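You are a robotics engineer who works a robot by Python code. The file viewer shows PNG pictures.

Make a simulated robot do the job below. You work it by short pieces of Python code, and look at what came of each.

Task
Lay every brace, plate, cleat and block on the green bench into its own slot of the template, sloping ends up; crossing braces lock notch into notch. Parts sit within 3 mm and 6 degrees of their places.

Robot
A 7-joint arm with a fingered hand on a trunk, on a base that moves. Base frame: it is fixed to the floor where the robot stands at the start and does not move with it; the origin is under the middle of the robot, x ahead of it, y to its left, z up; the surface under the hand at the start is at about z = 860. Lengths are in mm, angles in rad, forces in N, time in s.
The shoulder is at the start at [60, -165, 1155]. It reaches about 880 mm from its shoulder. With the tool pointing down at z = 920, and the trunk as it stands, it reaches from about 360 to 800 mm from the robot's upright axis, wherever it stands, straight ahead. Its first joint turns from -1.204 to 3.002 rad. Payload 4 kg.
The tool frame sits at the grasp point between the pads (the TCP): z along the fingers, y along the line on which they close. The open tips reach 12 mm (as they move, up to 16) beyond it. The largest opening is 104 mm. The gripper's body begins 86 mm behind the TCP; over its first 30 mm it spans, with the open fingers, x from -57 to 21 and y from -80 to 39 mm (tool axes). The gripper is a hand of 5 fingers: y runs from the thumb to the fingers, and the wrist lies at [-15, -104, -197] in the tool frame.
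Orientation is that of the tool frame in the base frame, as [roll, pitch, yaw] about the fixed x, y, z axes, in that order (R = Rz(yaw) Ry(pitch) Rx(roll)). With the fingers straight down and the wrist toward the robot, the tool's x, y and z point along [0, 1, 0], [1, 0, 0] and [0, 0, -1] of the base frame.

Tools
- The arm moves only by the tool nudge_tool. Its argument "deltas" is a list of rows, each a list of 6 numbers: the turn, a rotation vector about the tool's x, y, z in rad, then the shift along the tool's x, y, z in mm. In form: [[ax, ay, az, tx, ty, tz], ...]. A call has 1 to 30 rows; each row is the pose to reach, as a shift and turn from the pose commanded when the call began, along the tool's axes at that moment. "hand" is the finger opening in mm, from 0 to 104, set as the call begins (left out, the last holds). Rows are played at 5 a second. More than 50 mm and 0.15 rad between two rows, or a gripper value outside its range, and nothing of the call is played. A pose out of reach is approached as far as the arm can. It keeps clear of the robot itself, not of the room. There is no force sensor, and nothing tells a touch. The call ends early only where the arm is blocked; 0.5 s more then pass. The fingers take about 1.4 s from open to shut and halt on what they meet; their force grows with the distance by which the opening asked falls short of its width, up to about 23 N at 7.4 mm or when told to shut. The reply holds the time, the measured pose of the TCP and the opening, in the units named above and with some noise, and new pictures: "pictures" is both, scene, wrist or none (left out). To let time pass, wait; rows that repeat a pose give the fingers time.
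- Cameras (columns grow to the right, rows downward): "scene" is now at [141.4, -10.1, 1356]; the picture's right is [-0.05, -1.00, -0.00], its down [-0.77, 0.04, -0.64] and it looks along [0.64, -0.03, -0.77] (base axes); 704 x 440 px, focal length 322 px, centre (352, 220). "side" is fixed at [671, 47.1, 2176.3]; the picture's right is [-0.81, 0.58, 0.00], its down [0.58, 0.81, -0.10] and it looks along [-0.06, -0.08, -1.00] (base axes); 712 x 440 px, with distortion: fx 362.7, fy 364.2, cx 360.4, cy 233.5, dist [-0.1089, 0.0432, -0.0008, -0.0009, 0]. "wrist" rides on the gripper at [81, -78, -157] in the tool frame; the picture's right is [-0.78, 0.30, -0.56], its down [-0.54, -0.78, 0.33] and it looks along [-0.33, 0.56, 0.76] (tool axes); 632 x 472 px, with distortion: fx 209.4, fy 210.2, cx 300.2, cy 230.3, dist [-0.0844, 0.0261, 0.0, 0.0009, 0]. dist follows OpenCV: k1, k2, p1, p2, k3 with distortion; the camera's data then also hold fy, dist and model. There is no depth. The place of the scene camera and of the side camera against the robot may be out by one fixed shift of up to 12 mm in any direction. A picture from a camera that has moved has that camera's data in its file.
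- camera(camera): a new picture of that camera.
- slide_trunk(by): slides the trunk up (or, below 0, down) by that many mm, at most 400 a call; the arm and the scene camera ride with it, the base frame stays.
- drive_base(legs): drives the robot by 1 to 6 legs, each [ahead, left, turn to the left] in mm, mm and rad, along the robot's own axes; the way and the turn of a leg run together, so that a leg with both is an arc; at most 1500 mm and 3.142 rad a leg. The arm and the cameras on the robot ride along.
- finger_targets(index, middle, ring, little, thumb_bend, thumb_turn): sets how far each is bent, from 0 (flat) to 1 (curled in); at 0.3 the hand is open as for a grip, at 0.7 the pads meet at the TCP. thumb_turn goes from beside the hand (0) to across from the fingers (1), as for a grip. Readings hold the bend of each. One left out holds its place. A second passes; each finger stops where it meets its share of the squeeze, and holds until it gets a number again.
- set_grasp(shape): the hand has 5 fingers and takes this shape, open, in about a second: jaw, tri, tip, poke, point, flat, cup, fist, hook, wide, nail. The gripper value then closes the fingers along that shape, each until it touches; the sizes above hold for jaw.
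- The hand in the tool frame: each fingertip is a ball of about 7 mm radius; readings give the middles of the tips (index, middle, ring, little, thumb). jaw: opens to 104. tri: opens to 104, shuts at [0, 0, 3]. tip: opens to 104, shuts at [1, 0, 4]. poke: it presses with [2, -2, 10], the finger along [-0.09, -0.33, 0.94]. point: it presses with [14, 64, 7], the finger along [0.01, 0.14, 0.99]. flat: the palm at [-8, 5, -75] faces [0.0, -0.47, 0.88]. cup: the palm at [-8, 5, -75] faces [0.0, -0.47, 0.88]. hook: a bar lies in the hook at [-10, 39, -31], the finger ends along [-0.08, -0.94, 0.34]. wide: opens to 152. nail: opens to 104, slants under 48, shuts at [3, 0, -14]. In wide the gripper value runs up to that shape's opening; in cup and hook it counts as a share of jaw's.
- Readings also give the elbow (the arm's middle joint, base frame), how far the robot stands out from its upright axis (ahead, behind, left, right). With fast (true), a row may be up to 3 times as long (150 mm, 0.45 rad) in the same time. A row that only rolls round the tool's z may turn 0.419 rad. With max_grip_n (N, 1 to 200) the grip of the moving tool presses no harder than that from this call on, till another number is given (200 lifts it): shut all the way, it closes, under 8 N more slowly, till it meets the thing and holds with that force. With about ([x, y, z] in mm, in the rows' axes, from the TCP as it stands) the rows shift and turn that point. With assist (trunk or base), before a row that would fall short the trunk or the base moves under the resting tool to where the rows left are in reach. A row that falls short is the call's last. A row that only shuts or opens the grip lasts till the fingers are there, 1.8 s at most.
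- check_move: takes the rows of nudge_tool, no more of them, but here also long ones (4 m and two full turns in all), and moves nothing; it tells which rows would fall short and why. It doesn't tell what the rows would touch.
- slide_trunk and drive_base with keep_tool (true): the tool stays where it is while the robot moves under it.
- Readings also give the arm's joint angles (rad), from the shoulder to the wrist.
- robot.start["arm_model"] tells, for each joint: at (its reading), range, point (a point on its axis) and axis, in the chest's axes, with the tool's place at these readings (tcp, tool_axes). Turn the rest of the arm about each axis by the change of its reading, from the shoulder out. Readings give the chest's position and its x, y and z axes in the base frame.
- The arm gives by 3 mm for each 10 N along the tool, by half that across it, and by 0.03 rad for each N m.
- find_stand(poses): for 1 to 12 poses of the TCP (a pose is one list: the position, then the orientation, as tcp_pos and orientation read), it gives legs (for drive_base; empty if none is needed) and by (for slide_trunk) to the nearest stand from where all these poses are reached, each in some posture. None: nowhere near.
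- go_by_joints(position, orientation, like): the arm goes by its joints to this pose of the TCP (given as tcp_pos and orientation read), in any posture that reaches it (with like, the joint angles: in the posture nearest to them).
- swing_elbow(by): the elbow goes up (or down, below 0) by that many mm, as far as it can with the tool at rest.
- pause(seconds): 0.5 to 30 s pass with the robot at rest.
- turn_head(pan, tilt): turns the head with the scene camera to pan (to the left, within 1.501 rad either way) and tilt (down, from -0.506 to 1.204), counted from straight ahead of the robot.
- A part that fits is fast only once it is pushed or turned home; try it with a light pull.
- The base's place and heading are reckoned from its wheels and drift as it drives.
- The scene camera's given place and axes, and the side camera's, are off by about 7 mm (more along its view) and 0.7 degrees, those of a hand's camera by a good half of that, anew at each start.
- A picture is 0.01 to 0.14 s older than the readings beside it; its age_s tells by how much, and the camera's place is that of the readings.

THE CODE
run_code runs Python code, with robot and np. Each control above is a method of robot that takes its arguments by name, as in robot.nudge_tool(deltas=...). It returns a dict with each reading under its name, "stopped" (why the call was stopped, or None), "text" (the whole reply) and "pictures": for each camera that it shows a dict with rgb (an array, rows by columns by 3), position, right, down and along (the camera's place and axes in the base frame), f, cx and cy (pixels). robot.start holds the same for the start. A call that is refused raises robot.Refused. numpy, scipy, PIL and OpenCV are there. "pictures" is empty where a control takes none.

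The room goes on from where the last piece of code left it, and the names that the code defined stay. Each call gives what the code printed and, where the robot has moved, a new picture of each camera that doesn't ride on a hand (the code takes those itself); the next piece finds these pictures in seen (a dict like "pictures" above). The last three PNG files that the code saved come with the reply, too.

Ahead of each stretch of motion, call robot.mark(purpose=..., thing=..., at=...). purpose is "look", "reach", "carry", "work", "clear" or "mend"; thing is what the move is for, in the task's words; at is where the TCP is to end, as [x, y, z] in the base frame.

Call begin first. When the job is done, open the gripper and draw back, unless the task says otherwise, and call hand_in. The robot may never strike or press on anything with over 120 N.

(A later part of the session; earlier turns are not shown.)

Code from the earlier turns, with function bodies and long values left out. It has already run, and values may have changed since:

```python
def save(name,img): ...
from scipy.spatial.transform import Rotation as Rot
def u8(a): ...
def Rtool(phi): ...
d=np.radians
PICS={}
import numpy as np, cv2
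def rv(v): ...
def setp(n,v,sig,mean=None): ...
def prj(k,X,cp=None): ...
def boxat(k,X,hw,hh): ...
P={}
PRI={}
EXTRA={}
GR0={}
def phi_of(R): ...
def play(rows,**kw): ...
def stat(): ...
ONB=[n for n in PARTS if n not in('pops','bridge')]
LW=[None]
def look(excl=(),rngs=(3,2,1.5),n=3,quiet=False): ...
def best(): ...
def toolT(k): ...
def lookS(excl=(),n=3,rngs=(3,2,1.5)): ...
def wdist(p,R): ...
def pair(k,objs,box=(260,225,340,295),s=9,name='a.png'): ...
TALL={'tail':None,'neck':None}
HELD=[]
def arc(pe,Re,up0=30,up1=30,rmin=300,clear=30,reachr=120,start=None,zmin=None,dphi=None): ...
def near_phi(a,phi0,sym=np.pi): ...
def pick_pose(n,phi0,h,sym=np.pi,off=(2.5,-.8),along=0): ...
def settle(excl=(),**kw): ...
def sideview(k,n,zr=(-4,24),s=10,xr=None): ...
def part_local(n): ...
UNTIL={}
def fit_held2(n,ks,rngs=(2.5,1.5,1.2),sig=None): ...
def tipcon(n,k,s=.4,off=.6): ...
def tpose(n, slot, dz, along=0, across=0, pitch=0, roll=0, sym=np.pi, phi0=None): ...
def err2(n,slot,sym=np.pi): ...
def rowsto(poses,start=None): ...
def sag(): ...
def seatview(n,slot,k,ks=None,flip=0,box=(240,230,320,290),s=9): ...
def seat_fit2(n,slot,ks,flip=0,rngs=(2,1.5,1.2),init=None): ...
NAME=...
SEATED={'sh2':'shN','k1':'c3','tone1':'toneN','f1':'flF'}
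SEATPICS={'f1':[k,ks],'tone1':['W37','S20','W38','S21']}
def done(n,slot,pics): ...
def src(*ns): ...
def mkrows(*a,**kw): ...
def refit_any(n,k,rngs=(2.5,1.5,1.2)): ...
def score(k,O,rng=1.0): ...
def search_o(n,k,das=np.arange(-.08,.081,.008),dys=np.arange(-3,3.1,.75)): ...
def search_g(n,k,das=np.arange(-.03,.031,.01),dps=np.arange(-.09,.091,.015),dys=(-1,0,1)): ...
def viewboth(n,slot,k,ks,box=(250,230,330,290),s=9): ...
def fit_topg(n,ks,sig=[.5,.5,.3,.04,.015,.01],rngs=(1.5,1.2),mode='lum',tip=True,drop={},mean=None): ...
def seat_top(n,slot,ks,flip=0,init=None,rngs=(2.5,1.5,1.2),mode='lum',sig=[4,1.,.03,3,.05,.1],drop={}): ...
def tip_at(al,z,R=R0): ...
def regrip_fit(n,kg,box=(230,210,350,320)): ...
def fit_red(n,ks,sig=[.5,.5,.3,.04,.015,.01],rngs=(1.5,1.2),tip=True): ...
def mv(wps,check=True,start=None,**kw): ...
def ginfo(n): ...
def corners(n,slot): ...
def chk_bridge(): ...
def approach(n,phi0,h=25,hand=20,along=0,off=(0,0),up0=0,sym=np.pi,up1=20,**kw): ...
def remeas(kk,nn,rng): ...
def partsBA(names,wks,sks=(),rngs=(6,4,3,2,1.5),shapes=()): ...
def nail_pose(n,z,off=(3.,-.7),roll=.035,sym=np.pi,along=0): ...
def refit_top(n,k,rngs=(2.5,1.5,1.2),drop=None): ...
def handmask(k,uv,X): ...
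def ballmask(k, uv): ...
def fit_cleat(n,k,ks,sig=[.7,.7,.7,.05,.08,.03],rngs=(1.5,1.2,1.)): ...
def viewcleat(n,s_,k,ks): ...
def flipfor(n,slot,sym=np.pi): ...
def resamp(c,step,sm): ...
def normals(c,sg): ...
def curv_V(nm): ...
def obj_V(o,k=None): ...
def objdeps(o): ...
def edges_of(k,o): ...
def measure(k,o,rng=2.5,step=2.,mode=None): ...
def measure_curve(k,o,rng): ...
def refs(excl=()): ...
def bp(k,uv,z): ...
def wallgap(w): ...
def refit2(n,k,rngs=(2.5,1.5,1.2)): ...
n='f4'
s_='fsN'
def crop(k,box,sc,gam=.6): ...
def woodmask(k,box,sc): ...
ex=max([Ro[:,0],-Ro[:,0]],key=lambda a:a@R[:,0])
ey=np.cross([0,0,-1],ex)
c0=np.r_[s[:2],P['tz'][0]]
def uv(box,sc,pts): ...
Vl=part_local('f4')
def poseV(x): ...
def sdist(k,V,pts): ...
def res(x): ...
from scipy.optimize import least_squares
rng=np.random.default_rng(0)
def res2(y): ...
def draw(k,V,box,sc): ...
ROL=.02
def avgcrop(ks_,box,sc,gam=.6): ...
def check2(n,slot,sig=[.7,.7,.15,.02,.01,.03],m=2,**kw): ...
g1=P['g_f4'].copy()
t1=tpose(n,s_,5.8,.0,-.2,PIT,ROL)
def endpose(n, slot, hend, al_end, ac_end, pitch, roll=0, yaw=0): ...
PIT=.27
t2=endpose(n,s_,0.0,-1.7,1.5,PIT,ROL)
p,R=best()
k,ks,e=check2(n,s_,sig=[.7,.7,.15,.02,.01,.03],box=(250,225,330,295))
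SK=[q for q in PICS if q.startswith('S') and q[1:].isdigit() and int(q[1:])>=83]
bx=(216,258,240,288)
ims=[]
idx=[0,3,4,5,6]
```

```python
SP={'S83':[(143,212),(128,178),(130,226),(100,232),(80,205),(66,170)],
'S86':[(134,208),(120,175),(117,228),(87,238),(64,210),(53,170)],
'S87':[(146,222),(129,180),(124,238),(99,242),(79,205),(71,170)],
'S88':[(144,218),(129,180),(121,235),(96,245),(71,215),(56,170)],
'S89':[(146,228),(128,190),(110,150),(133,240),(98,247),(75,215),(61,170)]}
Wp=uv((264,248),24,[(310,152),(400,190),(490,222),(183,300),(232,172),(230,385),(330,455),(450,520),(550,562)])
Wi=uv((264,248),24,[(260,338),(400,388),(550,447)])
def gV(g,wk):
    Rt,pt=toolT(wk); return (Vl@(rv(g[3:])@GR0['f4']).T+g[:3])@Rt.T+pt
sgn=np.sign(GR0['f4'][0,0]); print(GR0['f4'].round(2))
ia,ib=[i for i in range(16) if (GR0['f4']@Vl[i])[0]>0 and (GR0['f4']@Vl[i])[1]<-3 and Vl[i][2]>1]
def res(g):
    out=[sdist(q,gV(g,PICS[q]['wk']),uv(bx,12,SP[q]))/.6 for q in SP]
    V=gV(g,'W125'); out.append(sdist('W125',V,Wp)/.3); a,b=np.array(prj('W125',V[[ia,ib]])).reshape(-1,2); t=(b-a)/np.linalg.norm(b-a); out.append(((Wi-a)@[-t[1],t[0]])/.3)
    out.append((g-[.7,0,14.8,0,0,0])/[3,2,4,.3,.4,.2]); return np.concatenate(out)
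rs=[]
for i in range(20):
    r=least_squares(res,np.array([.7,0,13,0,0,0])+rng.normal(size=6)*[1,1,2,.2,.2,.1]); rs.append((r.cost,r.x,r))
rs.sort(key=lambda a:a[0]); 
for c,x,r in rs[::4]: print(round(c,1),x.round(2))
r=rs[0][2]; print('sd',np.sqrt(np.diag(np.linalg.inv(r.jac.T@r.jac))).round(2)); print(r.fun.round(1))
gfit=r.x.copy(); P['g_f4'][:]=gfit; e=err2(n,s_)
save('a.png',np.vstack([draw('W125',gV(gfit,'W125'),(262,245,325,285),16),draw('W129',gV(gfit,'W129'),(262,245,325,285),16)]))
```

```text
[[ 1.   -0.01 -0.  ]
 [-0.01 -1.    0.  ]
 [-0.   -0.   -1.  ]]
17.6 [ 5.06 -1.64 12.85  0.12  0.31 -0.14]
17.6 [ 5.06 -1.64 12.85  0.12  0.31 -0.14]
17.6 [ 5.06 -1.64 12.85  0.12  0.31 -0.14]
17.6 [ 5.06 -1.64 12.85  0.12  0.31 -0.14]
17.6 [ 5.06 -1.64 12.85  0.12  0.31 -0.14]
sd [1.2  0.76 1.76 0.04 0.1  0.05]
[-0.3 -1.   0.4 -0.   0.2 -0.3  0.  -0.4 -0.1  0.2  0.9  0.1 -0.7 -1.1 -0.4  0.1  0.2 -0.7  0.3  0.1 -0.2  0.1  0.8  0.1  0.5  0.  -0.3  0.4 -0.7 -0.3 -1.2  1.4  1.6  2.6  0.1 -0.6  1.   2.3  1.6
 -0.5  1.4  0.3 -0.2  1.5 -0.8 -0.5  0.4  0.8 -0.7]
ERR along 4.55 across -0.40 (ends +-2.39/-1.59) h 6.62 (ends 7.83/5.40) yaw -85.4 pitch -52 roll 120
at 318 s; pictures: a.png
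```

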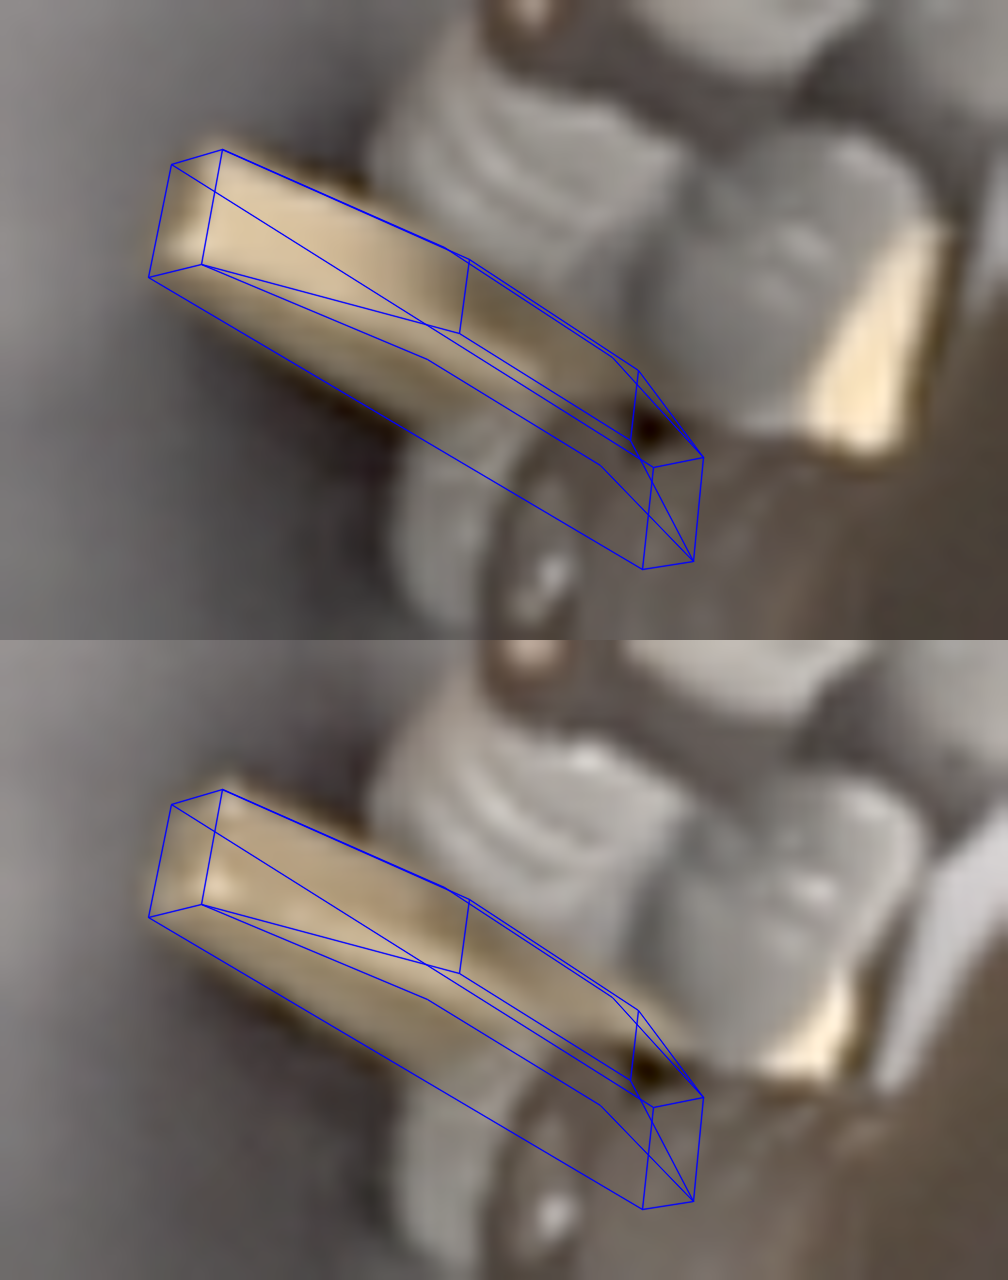

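```python
t2=tpose(n,s_,5.6,0,0,-.1,.09); p,R=best(); print(t2[0]-p,Rot.from_matrix(R.T@t2[1]).as_rotvec(),t2[1][:,2])
w=Rot.from_matrix(R.T@t2[1]).as_rotvec()
play(rowsto([(p+(t2[0]-p)*t+[0,0,.6*np.sin(np.pi*t)],R@rv(t*w)) for t in (.35,.75,1)])); stat(); print(sag())
play([[0,0,0,0,0,0]],hand=0,max_grip_n=1); stat()
k=settle(excl=[s_]); ks=lookS(excl=[s_]); e=err2(n,s_); viewboth(n,s_,k,ks,box=(250,225,330,295))
```

```text
[ 3.732  3.78  -1.083] [-0.001  0.049  0.092] [ 0.138  0.166 -0.976]
t 318.7 tcp [478.2 460.5 901.1] phi 129.18 zaxis [0.14  0.166] open 1.0 q [ 1.23  0.23 -1.75  1.87  0.95 -0.75  0.01] elbow [703.2, 93.3, 1146.1]
  tips [[8.9, 6.3, 5.3], [-8.9, 7.5, 2.8], [-24.7, -5.0, -63.0], [-36.2, -5.9, -69.4], [0.9, -9.0, 3.2]]
[-0.72  -0.393  1.59 ]
t 319.4 tcp [478.7 461.  900.9] phi 129.19 zaxis [0.142 0.167] open 0.4 q [ 1.23  0.23 -1.75  1.87  0.95 -0.75  0.01] elbow [703.2, 93.3, 1146.1]
  tips [[9.4, 4.9, 3.4], [-8.9, 7.5, 2.8], [-24.8, -5.2, -60.4], [-36.9, -8.2, -67.1], [-0.3, -5.9, 1.6]]
W130 corr [-2.11 -3.   -1.  ] [-0.4 -0.1  0.5] sd [0.13 0.26 0.2 ] W130/s n479 0.19
ERR along -0.10 across 0.04 (ends +0.08/--0.01) h 5.76 (ends 8.00/3.52) yaw 1.9 pitch -96 roll 92
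at 320 s; pictures: scene, side, a.png, c.png
```

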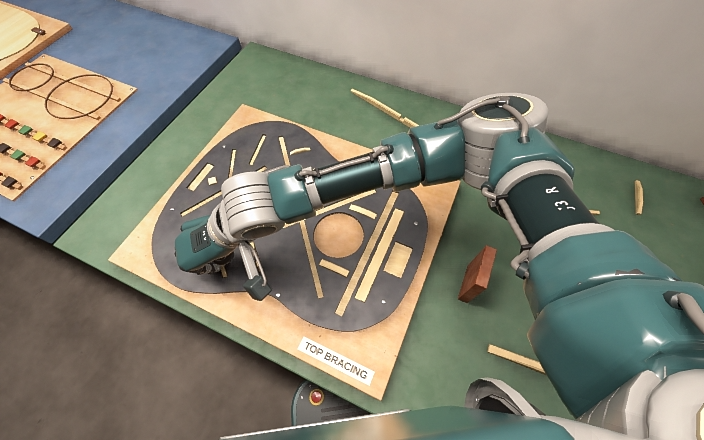

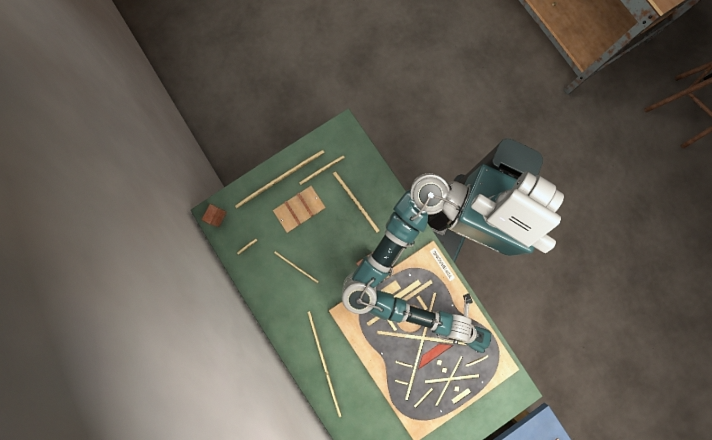

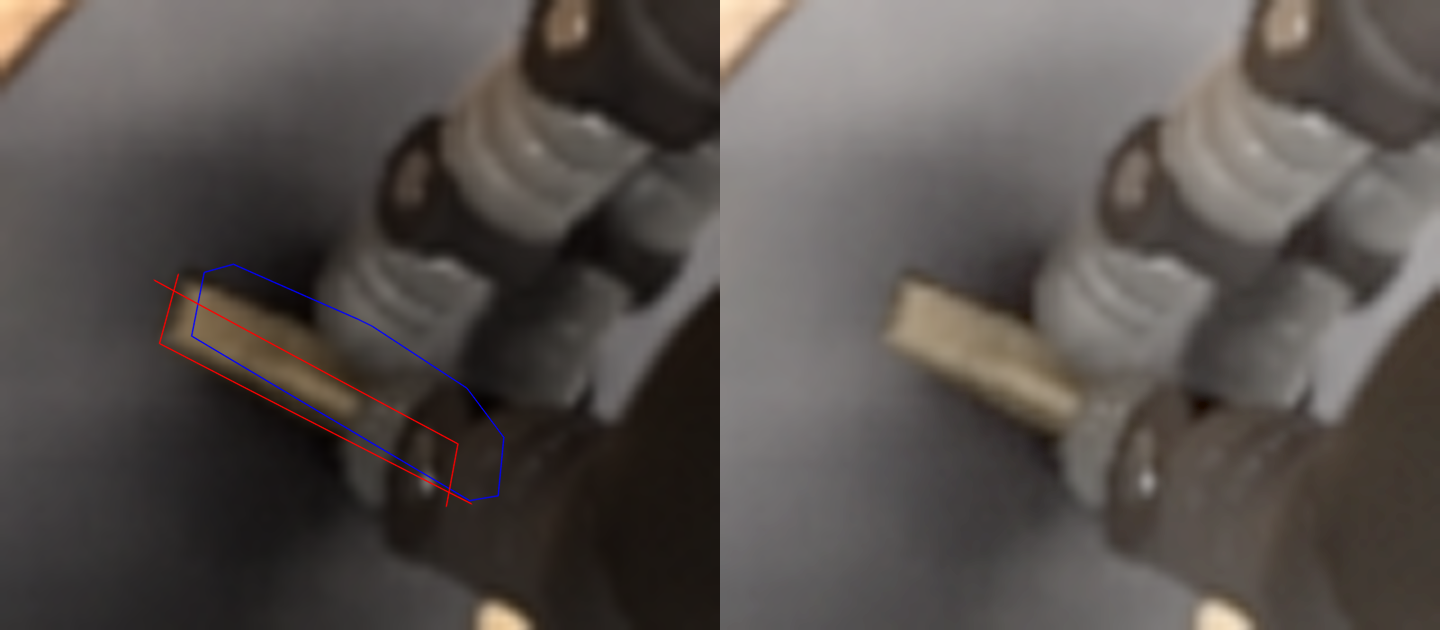

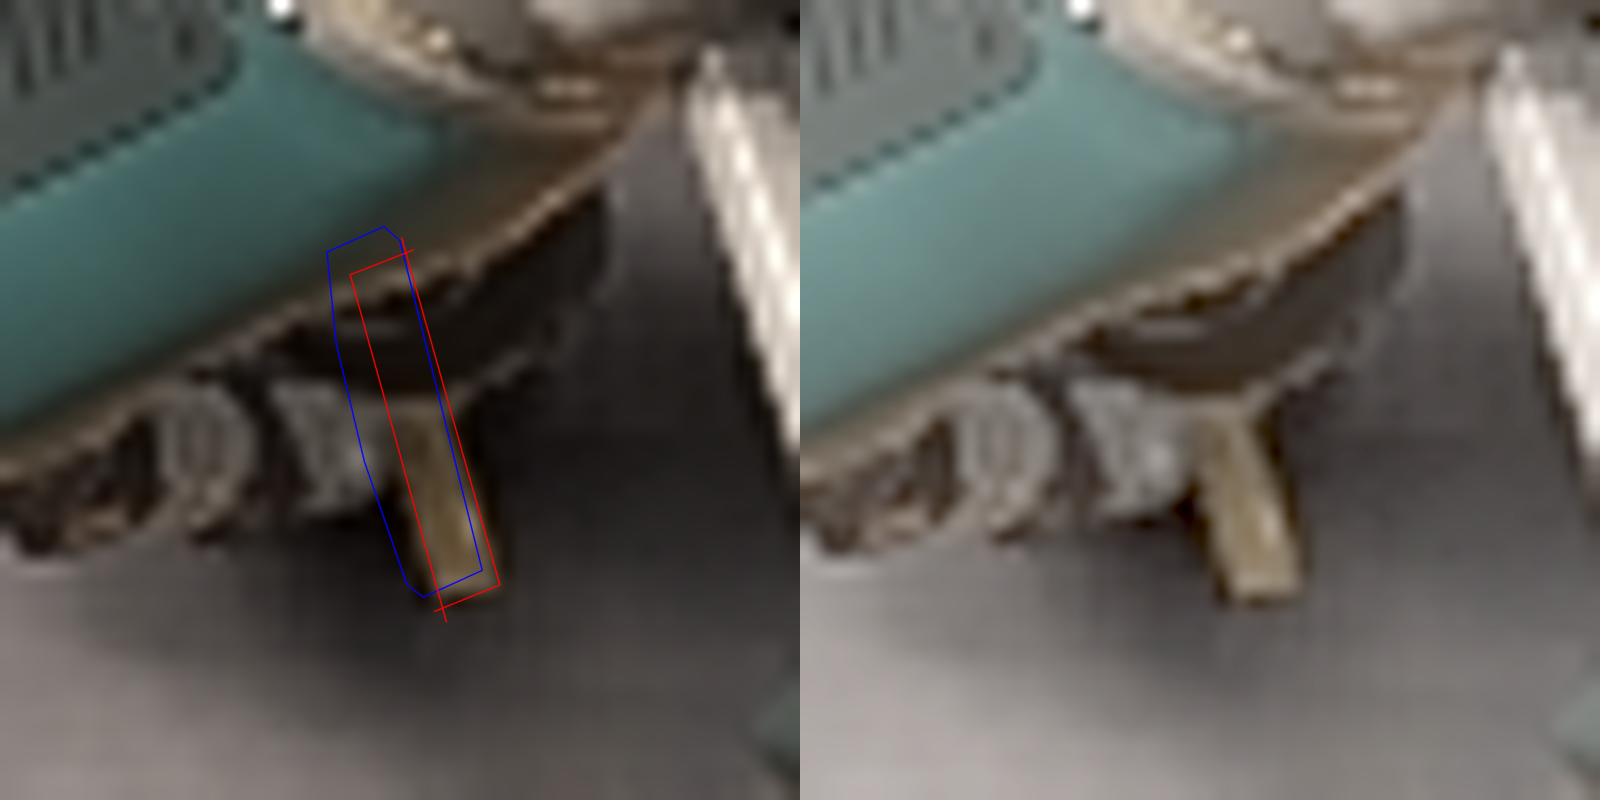

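```python
seatview(n,s_,k,ks,box=(250,225,330,295)); seat_fit2(n,s_,[k,ks])
robot.mark(purpose='clear',thing=NAME[n],at=list(best()[0]+[0,0,25]))
p,R=best(); Rl=Rtool(d(125)); w=Rot.from_matrix(R.T@Rl).as_rotvec()
play(rowsto([(p+[0,0,1.5],R),(p+[0,0,6],R),(p+[0,0,15],R@rv(.45*w)),(p+[3,-3,26],R@rv(w))]),hand=18,max_grip_n=8); stat()
k=settle(excl=[s_]); ks=lookS(excl=[s_]); seatview(n,s_,k,ks,box=(250,235,330,305)); seat_fit2(n,s_,[k,ks])
```

```text
SEAT f4 along 0.14 across 0.74 dz 2.49 (ends 2.22 2.75) yaw 4 roll -6 sd dz 1.36 end 1.39 W130/p n48 0.18; S90/p n25 0.39
t 321.1 tcp [482.4 457.3 924.1] phi 124.95 zaxis [-0.001 -0.001] open 17.4 q [ 1.3   0.21 -1.7   1.79  1.31 -0.81 -0.06] elbow [707.7, 104.6, 1168.0]
  tips [[9.0, 15.9, 3.7], [-9.1, 16.2, 4.1], [-25.3, -6.9, -54.8], [-36.6, -9.3, -60.9], [-0.1, -17.2, 2.5]]
W131 corr [-2.44 -2.77 -0.56] [0.1 2.7 1.6] sd [0.11 0.08 0.13] W131/s n531 0.14
SEAT f4 along -0.12 across 0.33 dz 1.11 (ends 1.34 0.87) yaw -1 roll 38 sd dz 1.32 end 0.88 W131/p n67 0.22; S91/p n43 0.46
at 322 s; pictures: scene, side, a.png, c.png
```

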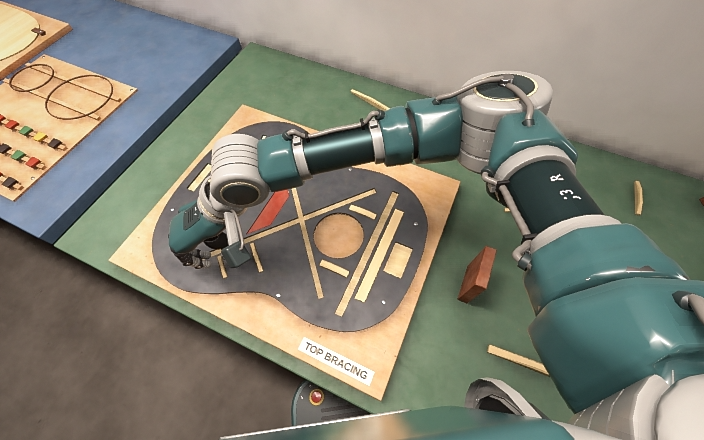

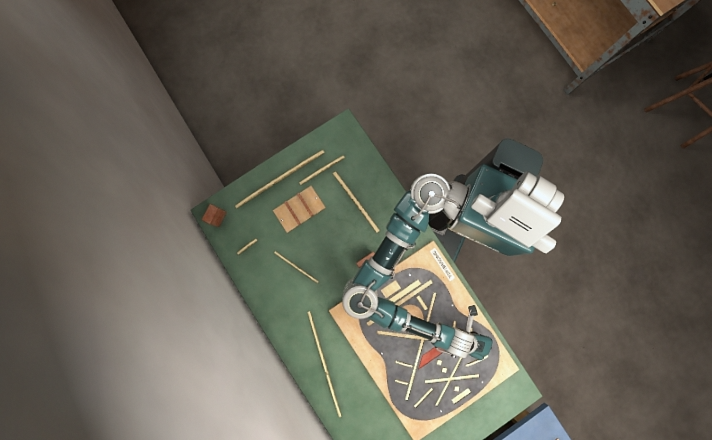

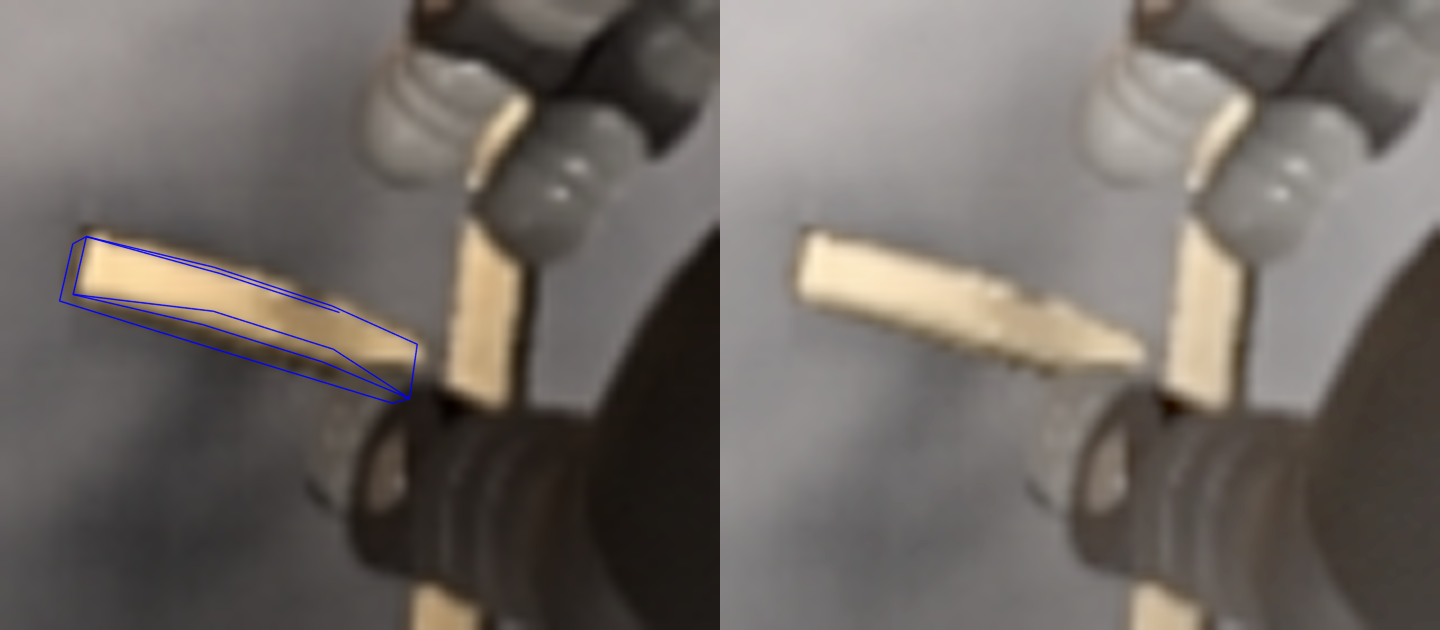

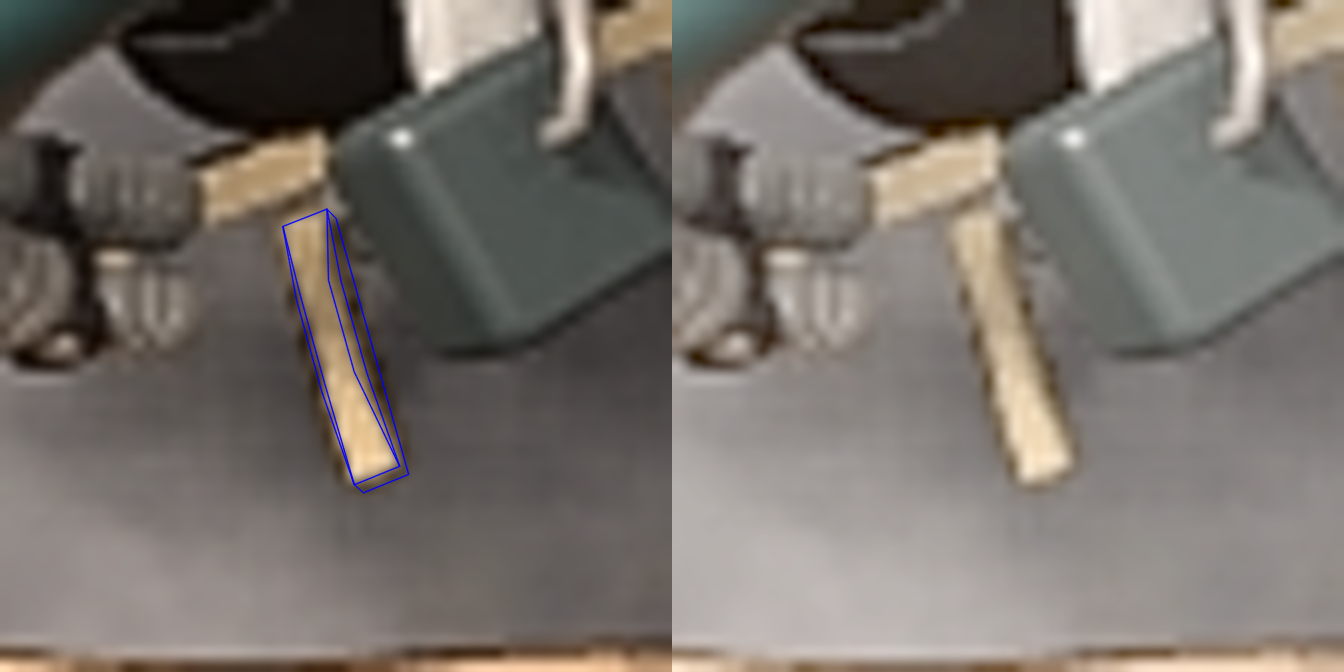

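```python
done(n,s_,[k,ks]); 
if 'f4' in ONB: ONB.remove('f4')
print(ONB,HELD,TALL,P['o_tone2'],P['s_toneF'],part_local('tone2')[[0,1,2,3]])
n='tone2'; s_='toneF'
pe,Re=pick_pose(n,d(-87),26,off=(0,0)); print(pe,np.degrees(phi_of(Re)),wdist(pe,Re) if 'wdist' in globals() else '')
df=phi_of(Re)-phi_of(best()[1]); print(np.degrees(df))
wp=arc(pe,Re,up0=5,up1=20,dphi=df); print(np.array([np.r_[w[0],np.degrees(phi_of(w[1]))] for w in wp]).round(0))
rows=mkrows(wp,start=best()); print(len(rows))
```

```text
['XA', 'XB', 'xa', 'xb', 'T', 'tone2', 'tail', 'neck'] [] {'tail': None, 'neck': None} [ 958.078 -270.344    0.039    0.       0.       0.   ] [745.349 536.849  -2.971  88.555   8.549] [[-44.     -4.      0.   ]
 [-44.     -4.      4.135]
 [-18.623  -4.      9.713]
 [-18.623  -2.565  12.074]]
[ 958.078 -270.344  886.087] -87.75675041660358 588.3753357940489
-212.87586847162078
[[ 482.  455.  930.  125.]
 [ 551.  445.  934.  107.]
 [ 624.  423.  938.   90.]
 [ 698.  386.  941.   72.]
 [ 768.  337.  943.   54.]
 [ 832.  275.  944.   36.]
 [ 887.  203.  943.   19.]
 [ 930.  124.  940.    1.]
 [ 961.   40.  936.  -17.]
 [ 978.  -44.  930.  -35.]
 [ 982. -126.  923.  -52.]
 [ 974. -202.  915.  -70.]
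 [ 958. -270.  906.  -88.]
 [ 958. -270.  886.  -88.]]
43
at 322 s; pictures: none, as the robot has not moved
```

```python
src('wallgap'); 
try: print([np.round(wallgap(w),0) for w in wp])
except Exception as ex_: print(ex_)
save('a.png',sideview(None,None) if False else u8(seen['side']['rgb'] if 'side' in seen else robot.camera(camera='side')['pictures']['side']['rgb']))
```

```text
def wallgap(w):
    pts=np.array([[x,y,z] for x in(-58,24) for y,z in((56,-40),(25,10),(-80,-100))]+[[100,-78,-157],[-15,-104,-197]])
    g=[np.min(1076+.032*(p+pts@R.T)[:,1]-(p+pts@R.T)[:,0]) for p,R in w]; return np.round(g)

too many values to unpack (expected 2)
at 322 s; pictures: a.png
```

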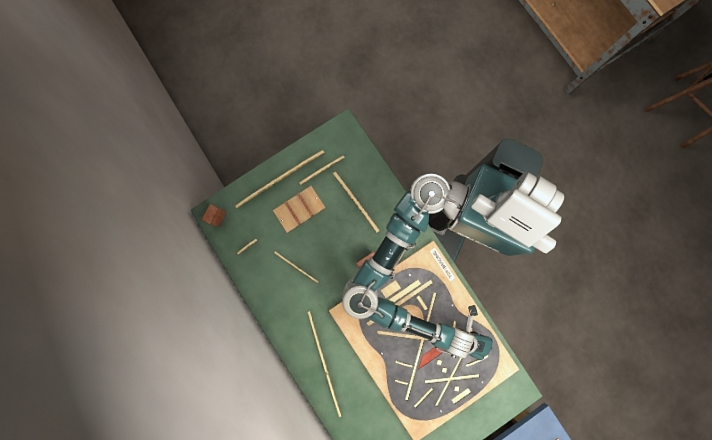

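```python
print(wallgap(wp))
# where is the wall really? back-project the wall/bench junction and wall/floor junction in the side picture
ksd=[q for q in PICS if PICS[q]['cam']=='side']; print(ksd[-3:])
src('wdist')
for ph in (-87,-70,-60,93):
    pe_,Re_=pick_pose(n,d(ph),13,off=(0,0)); print(ph,wdist(pe_,Re_),wallgap([(pe_,Re_)]))
```

```text
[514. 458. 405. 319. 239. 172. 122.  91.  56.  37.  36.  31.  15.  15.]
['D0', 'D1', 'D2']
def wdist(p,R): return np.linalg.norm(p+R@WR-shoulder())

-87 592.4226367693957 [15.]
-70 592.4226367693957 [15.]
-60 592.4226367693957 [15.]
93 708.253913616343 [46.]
at 322 s; pictures: none, as the robot has not moved
```

```python
def pick_tilt(n,phi0,h,off=(0,0),along=0,pitch=0,sym=np.pi):
    o=P['o_'+n]; R=Rtool(near_phi(o[2],phi0,sym)); c=np.array([o[0],o[1],P['bz'][0]+o[3]+h])+along*R[:,0]
    R2=rv(-R[:,1]*pitch)@R
    return c-R@np.array([off[0],off[1],0]),R2
pe,Re=pick_tilt(n,d(-87),28,along=-5,pitch=-.07); print(pe,Re[:,2],Re[:,0])
wp=arc(pe,Re,up0=5,up1=20,dphi=df); print(wallgap(wp))
robot.mark(purpose='reach',thing=NAME[n],at=list(pe-[0,0,14]))
mv(wp,hand=18); stat(); k=settle(excl=[n]); UNTIL[n]=list(PICS); refit2(n,k); print('off',(best()[0]-pe).round(2))
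pair(k,[('p',n)],(215,205,355,325),5)
```

```text
[ 953.082 -270.54   888.087] [ 0.07   0.003 -0.998] [0.997 0.039 0.07 ]
[514. 459. 407. 323. 244. 179. 130. 100.  68.  50.  51.  48.  31.  31.]
30 rows
t 328.1 tcp [ 951.9 -268.5  890.9] phi -87.76 zaxis [ 0.072 -0.   ] open 17.4 q [ 1.04  1.35 -1.44  1.23  0.95 -1.4   2.13] elbow [636.0, -257.9, 1214.3]
  tips [[9.0, 15.9, 3.7], [-9.1, 16.2, 4.1], [-25.3, -6.9, -54.8], [-36.6, -9.3, -60.9], [-0.1, -17.2, 2.5]]
W132 corr [ 0.34 -2.25  1.31] [-1.5 -3.   1.1] sd [0.15 0.18 0.19] W132/p n134 0.26
refit tone2 [-11.703  -0.466  -0.044] W132/p n81 0.23
off [0.11 0.09 3.62]
at 329 s; pictures: scene, side, a.png
```

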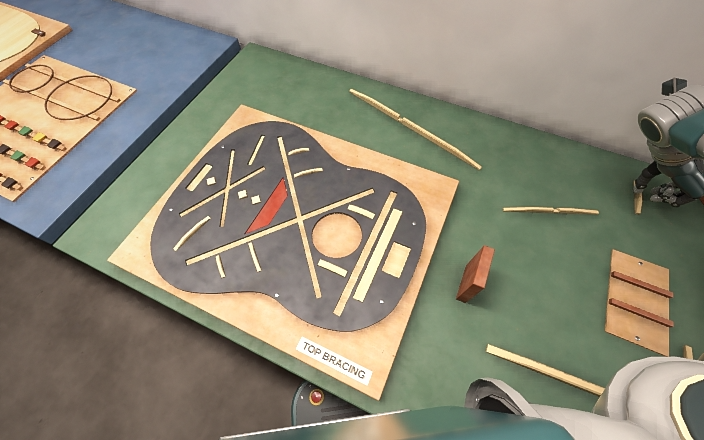

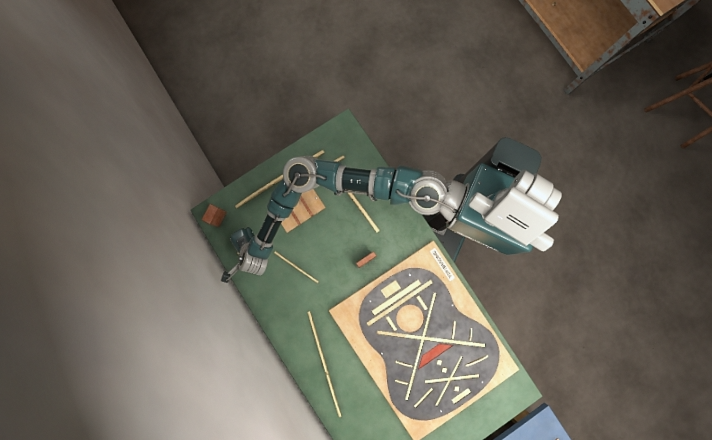

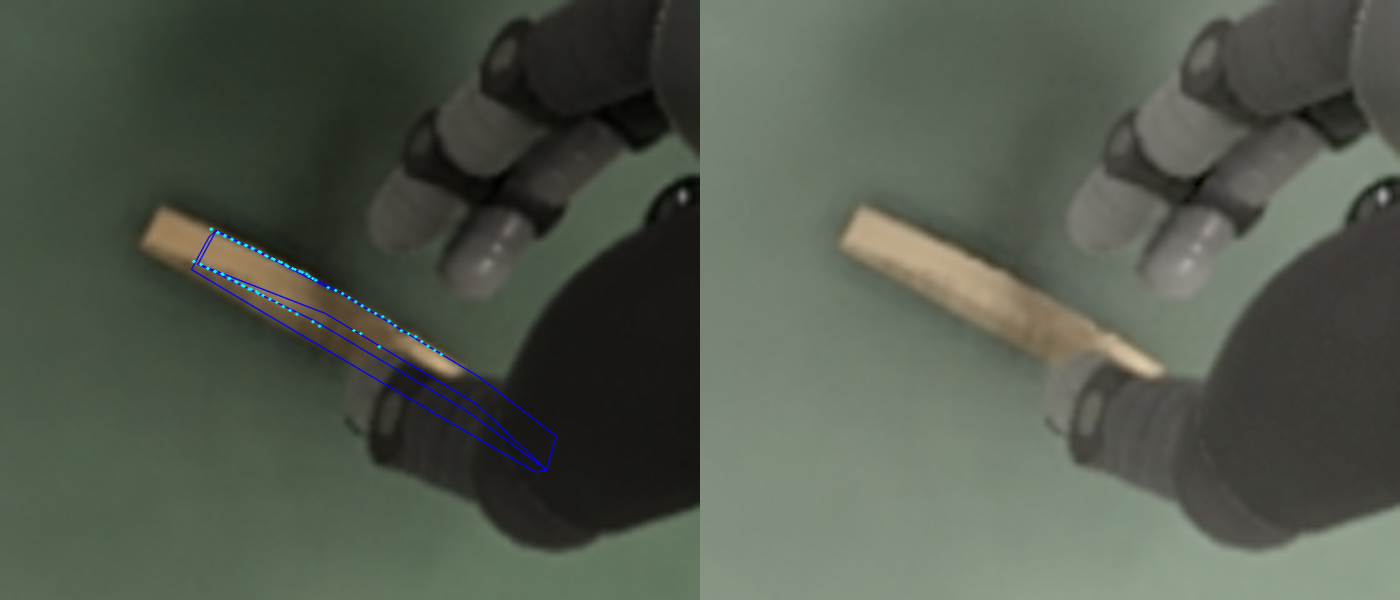

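```python
o0=np.array([958.078,-270.344,0.039,0,0,0]); setp('o_tone2',o0,[2,3,.1,0,0,0]); PRI['o_tone2'][1][:]=[2,3,.1,0,0,0]
search_o(n,k,dys=np.arange(-3,3.1,.5)); refit2(n,k,(2,1.5,1.2)); print(P['o_'+n])
pair(k,[('p',n)],(215,205,355,325),5)
ks=lookS(excl=[n]); CLEAR1=ks
for q in ('f4','f3','k3'): seat_fit2(q,SEATED[q],SEATPICS.get(q,[])+[ks] if q!='f4' else [k_ for k_ in SEATPICS[q]]+[ks])
save('b.png',crop(ks,(140,110,400,340),5,.8))
```

```text
[[78.439 -0.    -0.5  ]
 [76.798 -0.008 -0.5  ]
 [74.849 -0.016  0.   ]
 [71.526 -0.024  0.   ]]
refit tone2 [-2.405  0.099 -0.014] W132/p n89 0.21
[ 955.693 -270.745    0.025    0.       0.       0.   ]
SEAT f4 along -0.11 across 0.37 dz 1.25 (ends 1.42 1.08) yaw -1 roll 38 sd dz 1.21 end 0.76 W131/p n66 0.20; S91/p n43 0.47; S92/p n31 0.47
SEAT f3 along 0.34 across 0.18 dz 0.56 (ends 0.45 0.67) yaw 2 roll -0 sd dz 0.83 end 0.67 W108/p n56 0.13; S74/p n24 0.35; S92/p n28 0.39
SEAT k3 along 0.09 across -0.17 dz 0.74 (ends 0.91 0.58) yaw 15 roll 30 sd dz 0.57 end 0.18 W93/p n52 0.08; S64/p n22 0.05; S92/p n22 0.13
at 329 s; pictures: a.png, b.png
```

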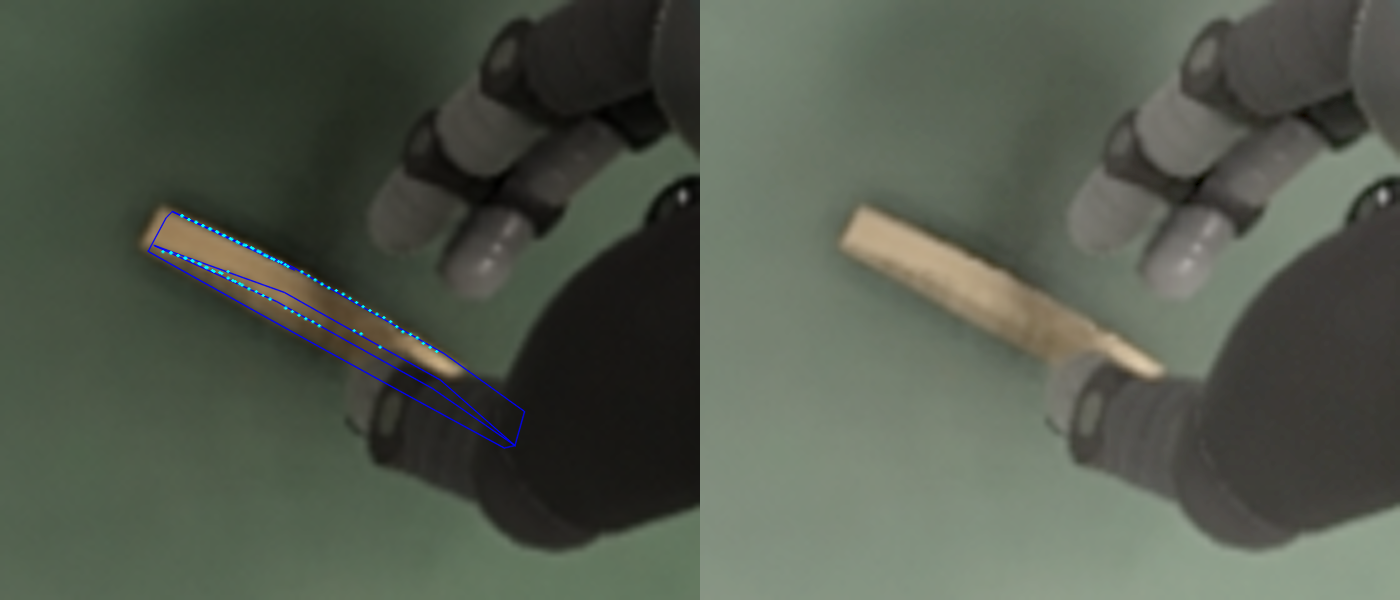

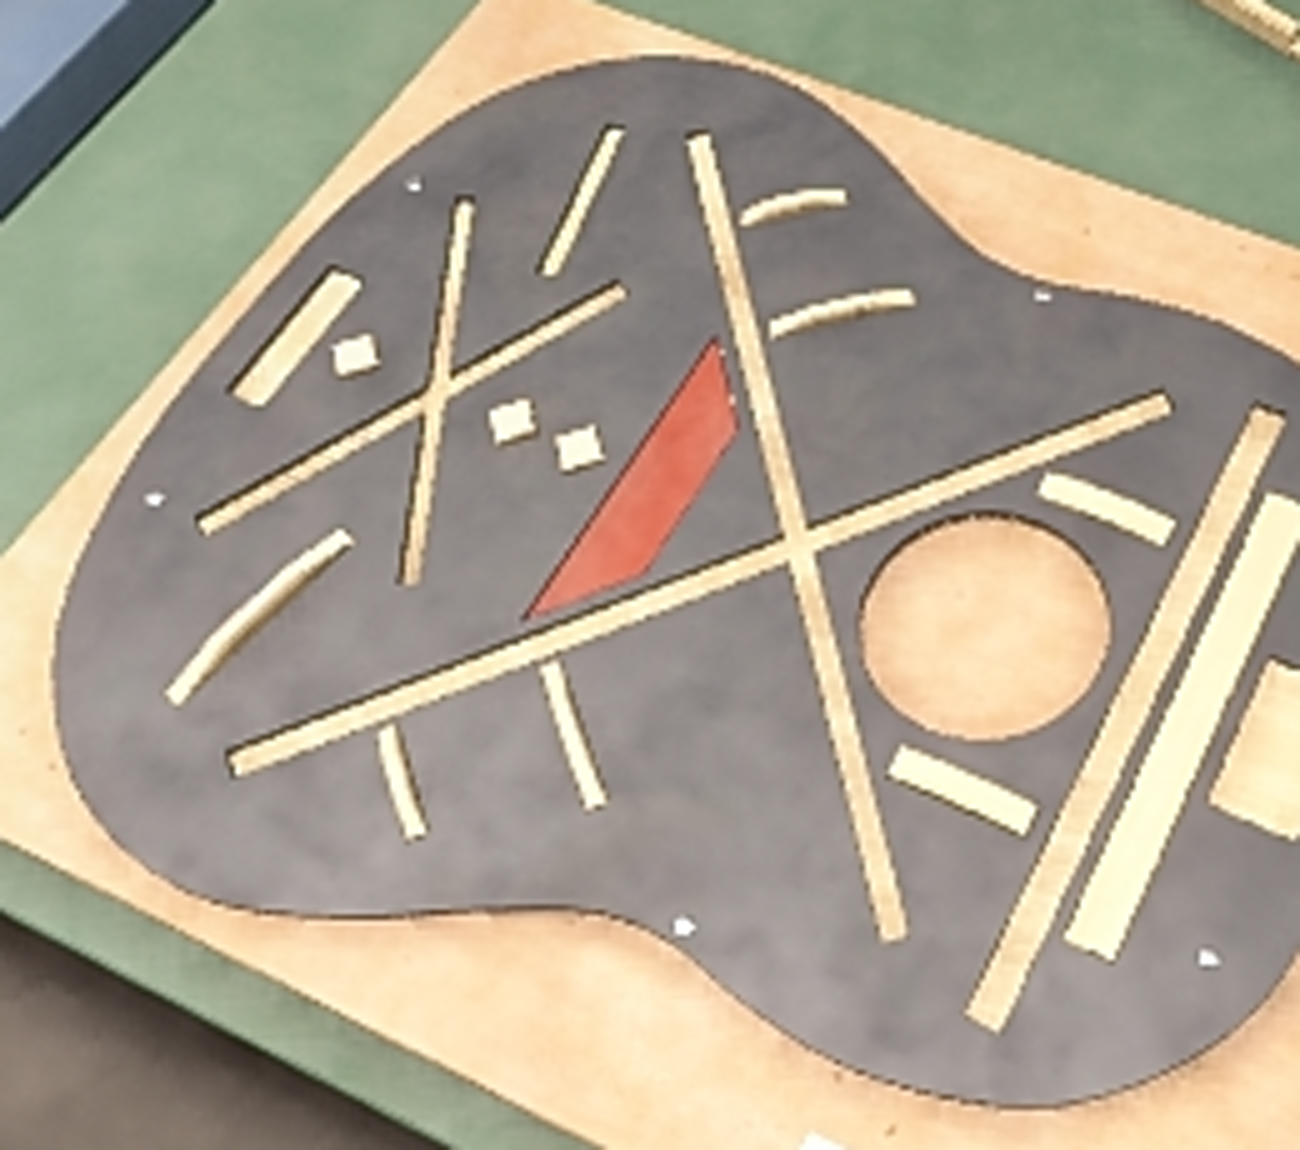

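```python
P['o_'+n][:2]+=2.3*np.array([np.cos(.025),np.sin(.025)]); PRI['o_'+n][0][:]=P['o_'+n]; PRI['o_'+n][1][:3]=[.5,2,.1]
pe,Re=pick_tilt(n,d(-87),13.2,along=-4,off=(0,-.5),pitch=-.06); print(pe-best()[0],wallgap([(pe,Re)]))
mv([(pe+[0,0,6],Re),(pe,Re)],vmax=7,rad=0); s0=sag()
play([[0,0,0,0,0,0]],hand=0,max_grip_n=8); stat(); print('sag',s0.round(1),sag().round(1))
kg=look(excl=[n]); regrip_fit(n,kg,(215,205,355,325))
```

```text
[  0.814  -0.838 -18.417] [27.]
4 rows
t 331.4 tcp [ 952.3 -269.8  874. ] phi -88.59 zaxis [0.06  0.006] open 3.7 q [ 1.02  1.32 -1.44  1.18  0.96 -1.38  2.13] elbow [643.0, -246.7, 1207.2]
  tips [[9.3, 7.7, 3.8], [-7.8, 8.0, 3.3], [-25.2, -7.2, -57.1], [-35.5, -8.2, -63.1], [-0.1, -11.1, 3.0]]
sag [-0.5 -0.6  0.4] [ 0.2 -0.1  0.5]
W133 corr [-0.68 -0.8   2.27] [3.1 1.8 4.7] sd [0.15 0.2  0.18] W133/p n213 0.19
refit tone2 [-1.286 -0.837 -0.052] W133/p n71 0.30
in hand [ 2.265 -0.207 17.516] [ 3.133 -0.057  0.035]
at 331 s; pictures: scene, side, b.png
```

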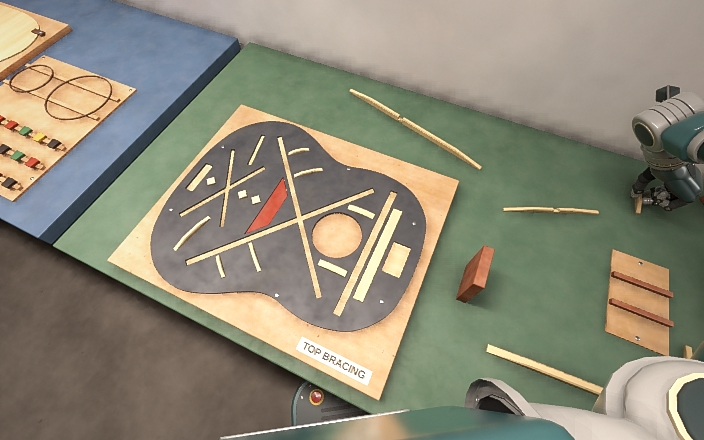

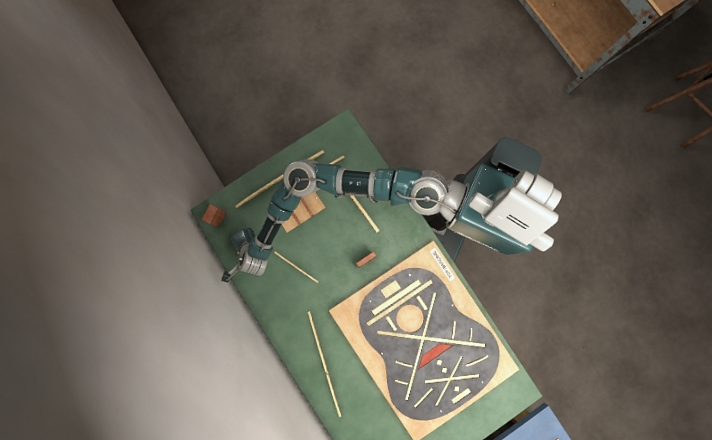

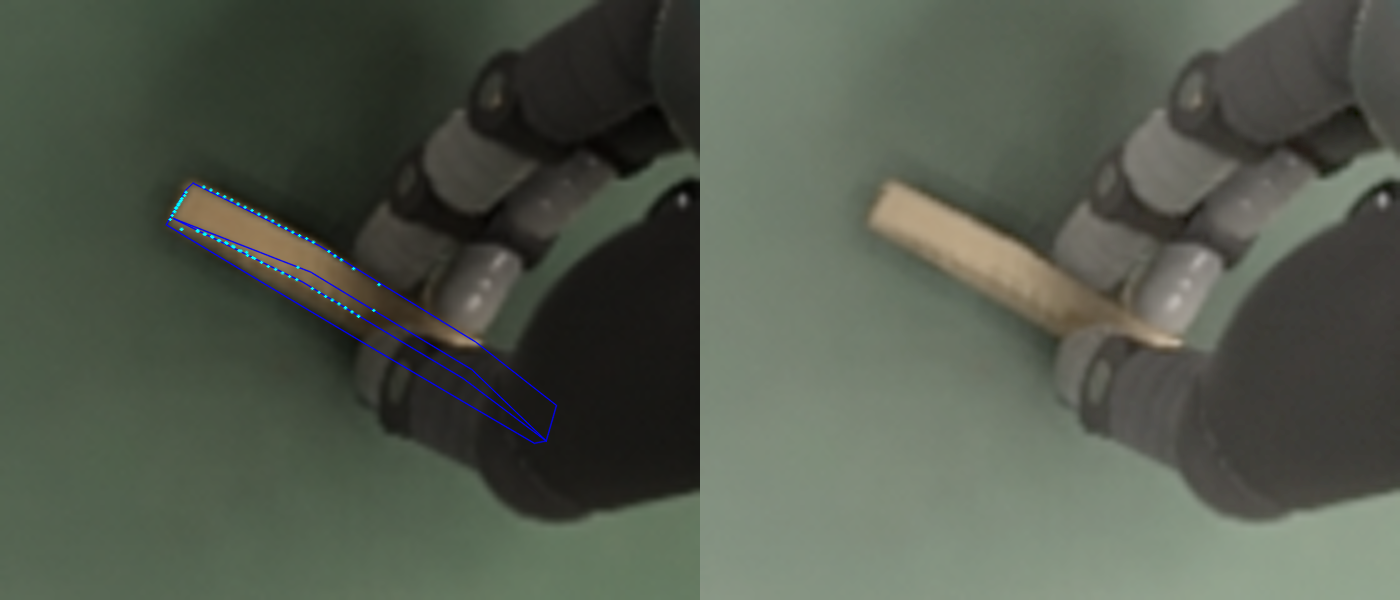

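```python
CAMT=np.array([81,-78,-157.])
def along_ray(n,z):
    g=P['g_'+n]; v=g[:3]-CAMT; g[:3]=CAMT+v*(z-CAMT[2])/v[2]; PRI['g_'+n][0][:]=g
along_ray(n,14.6); print(P['g_'+n])
robot.mark(purpose='carry',thing=NAME[n],at=[*P['s_'+s_][:2],895])
p,R=best(); play(rowsto([(p+[-.1*z*z/30,0,z],R) for z in (4,11,20,31)])); stat()
k=look(); ks=lookS(); tipcon(n,k); fit_held2(n,[k],sig=[1.5,1.5,.7,.1,.04,.05]); EXTRA.pop(('tipcon',n)); pair(k,[('g',n)],(225,215,345,305),6)
pair(ks,[('g',n)],boxat(ks,best()[0]-[0,0,10],22,22),12,'c.png')
```

```text
[ 3.58  -1.507 14.6    0.     0.     0.   ]
t 332.7 tcp [ 948.  -269.3  904.7] phi -88.60 zaxis [0.06  0.004] open 0.0 q [ 1.05  1.37 -1.41  1.25  0.96 -1.45  2.12] elbow [632.8, -258.8, 1217.7]
  tips [[9.0, 3.6, 3.9], [-9.3, 4.6, 4.2], [-24.8, -7.0, -55.8], [-35.4, -8.0, -61.6], [0.1, -5.6, 3.7]]
W134 corr [-0.3  -1.4   2.46] [ 4.  -2.1  7.2] sd [0.15 0.22 0.2 ] W134/p n282 0.33
in hand [ 3.53 -1.09 14.77] rot [ 77. -63.   6.] sd [1.5  0.4  0.65] [54. 37. 20.] W134/g n34 0.29
at 333 s; pictures: scene, side, a.png, c.png
```

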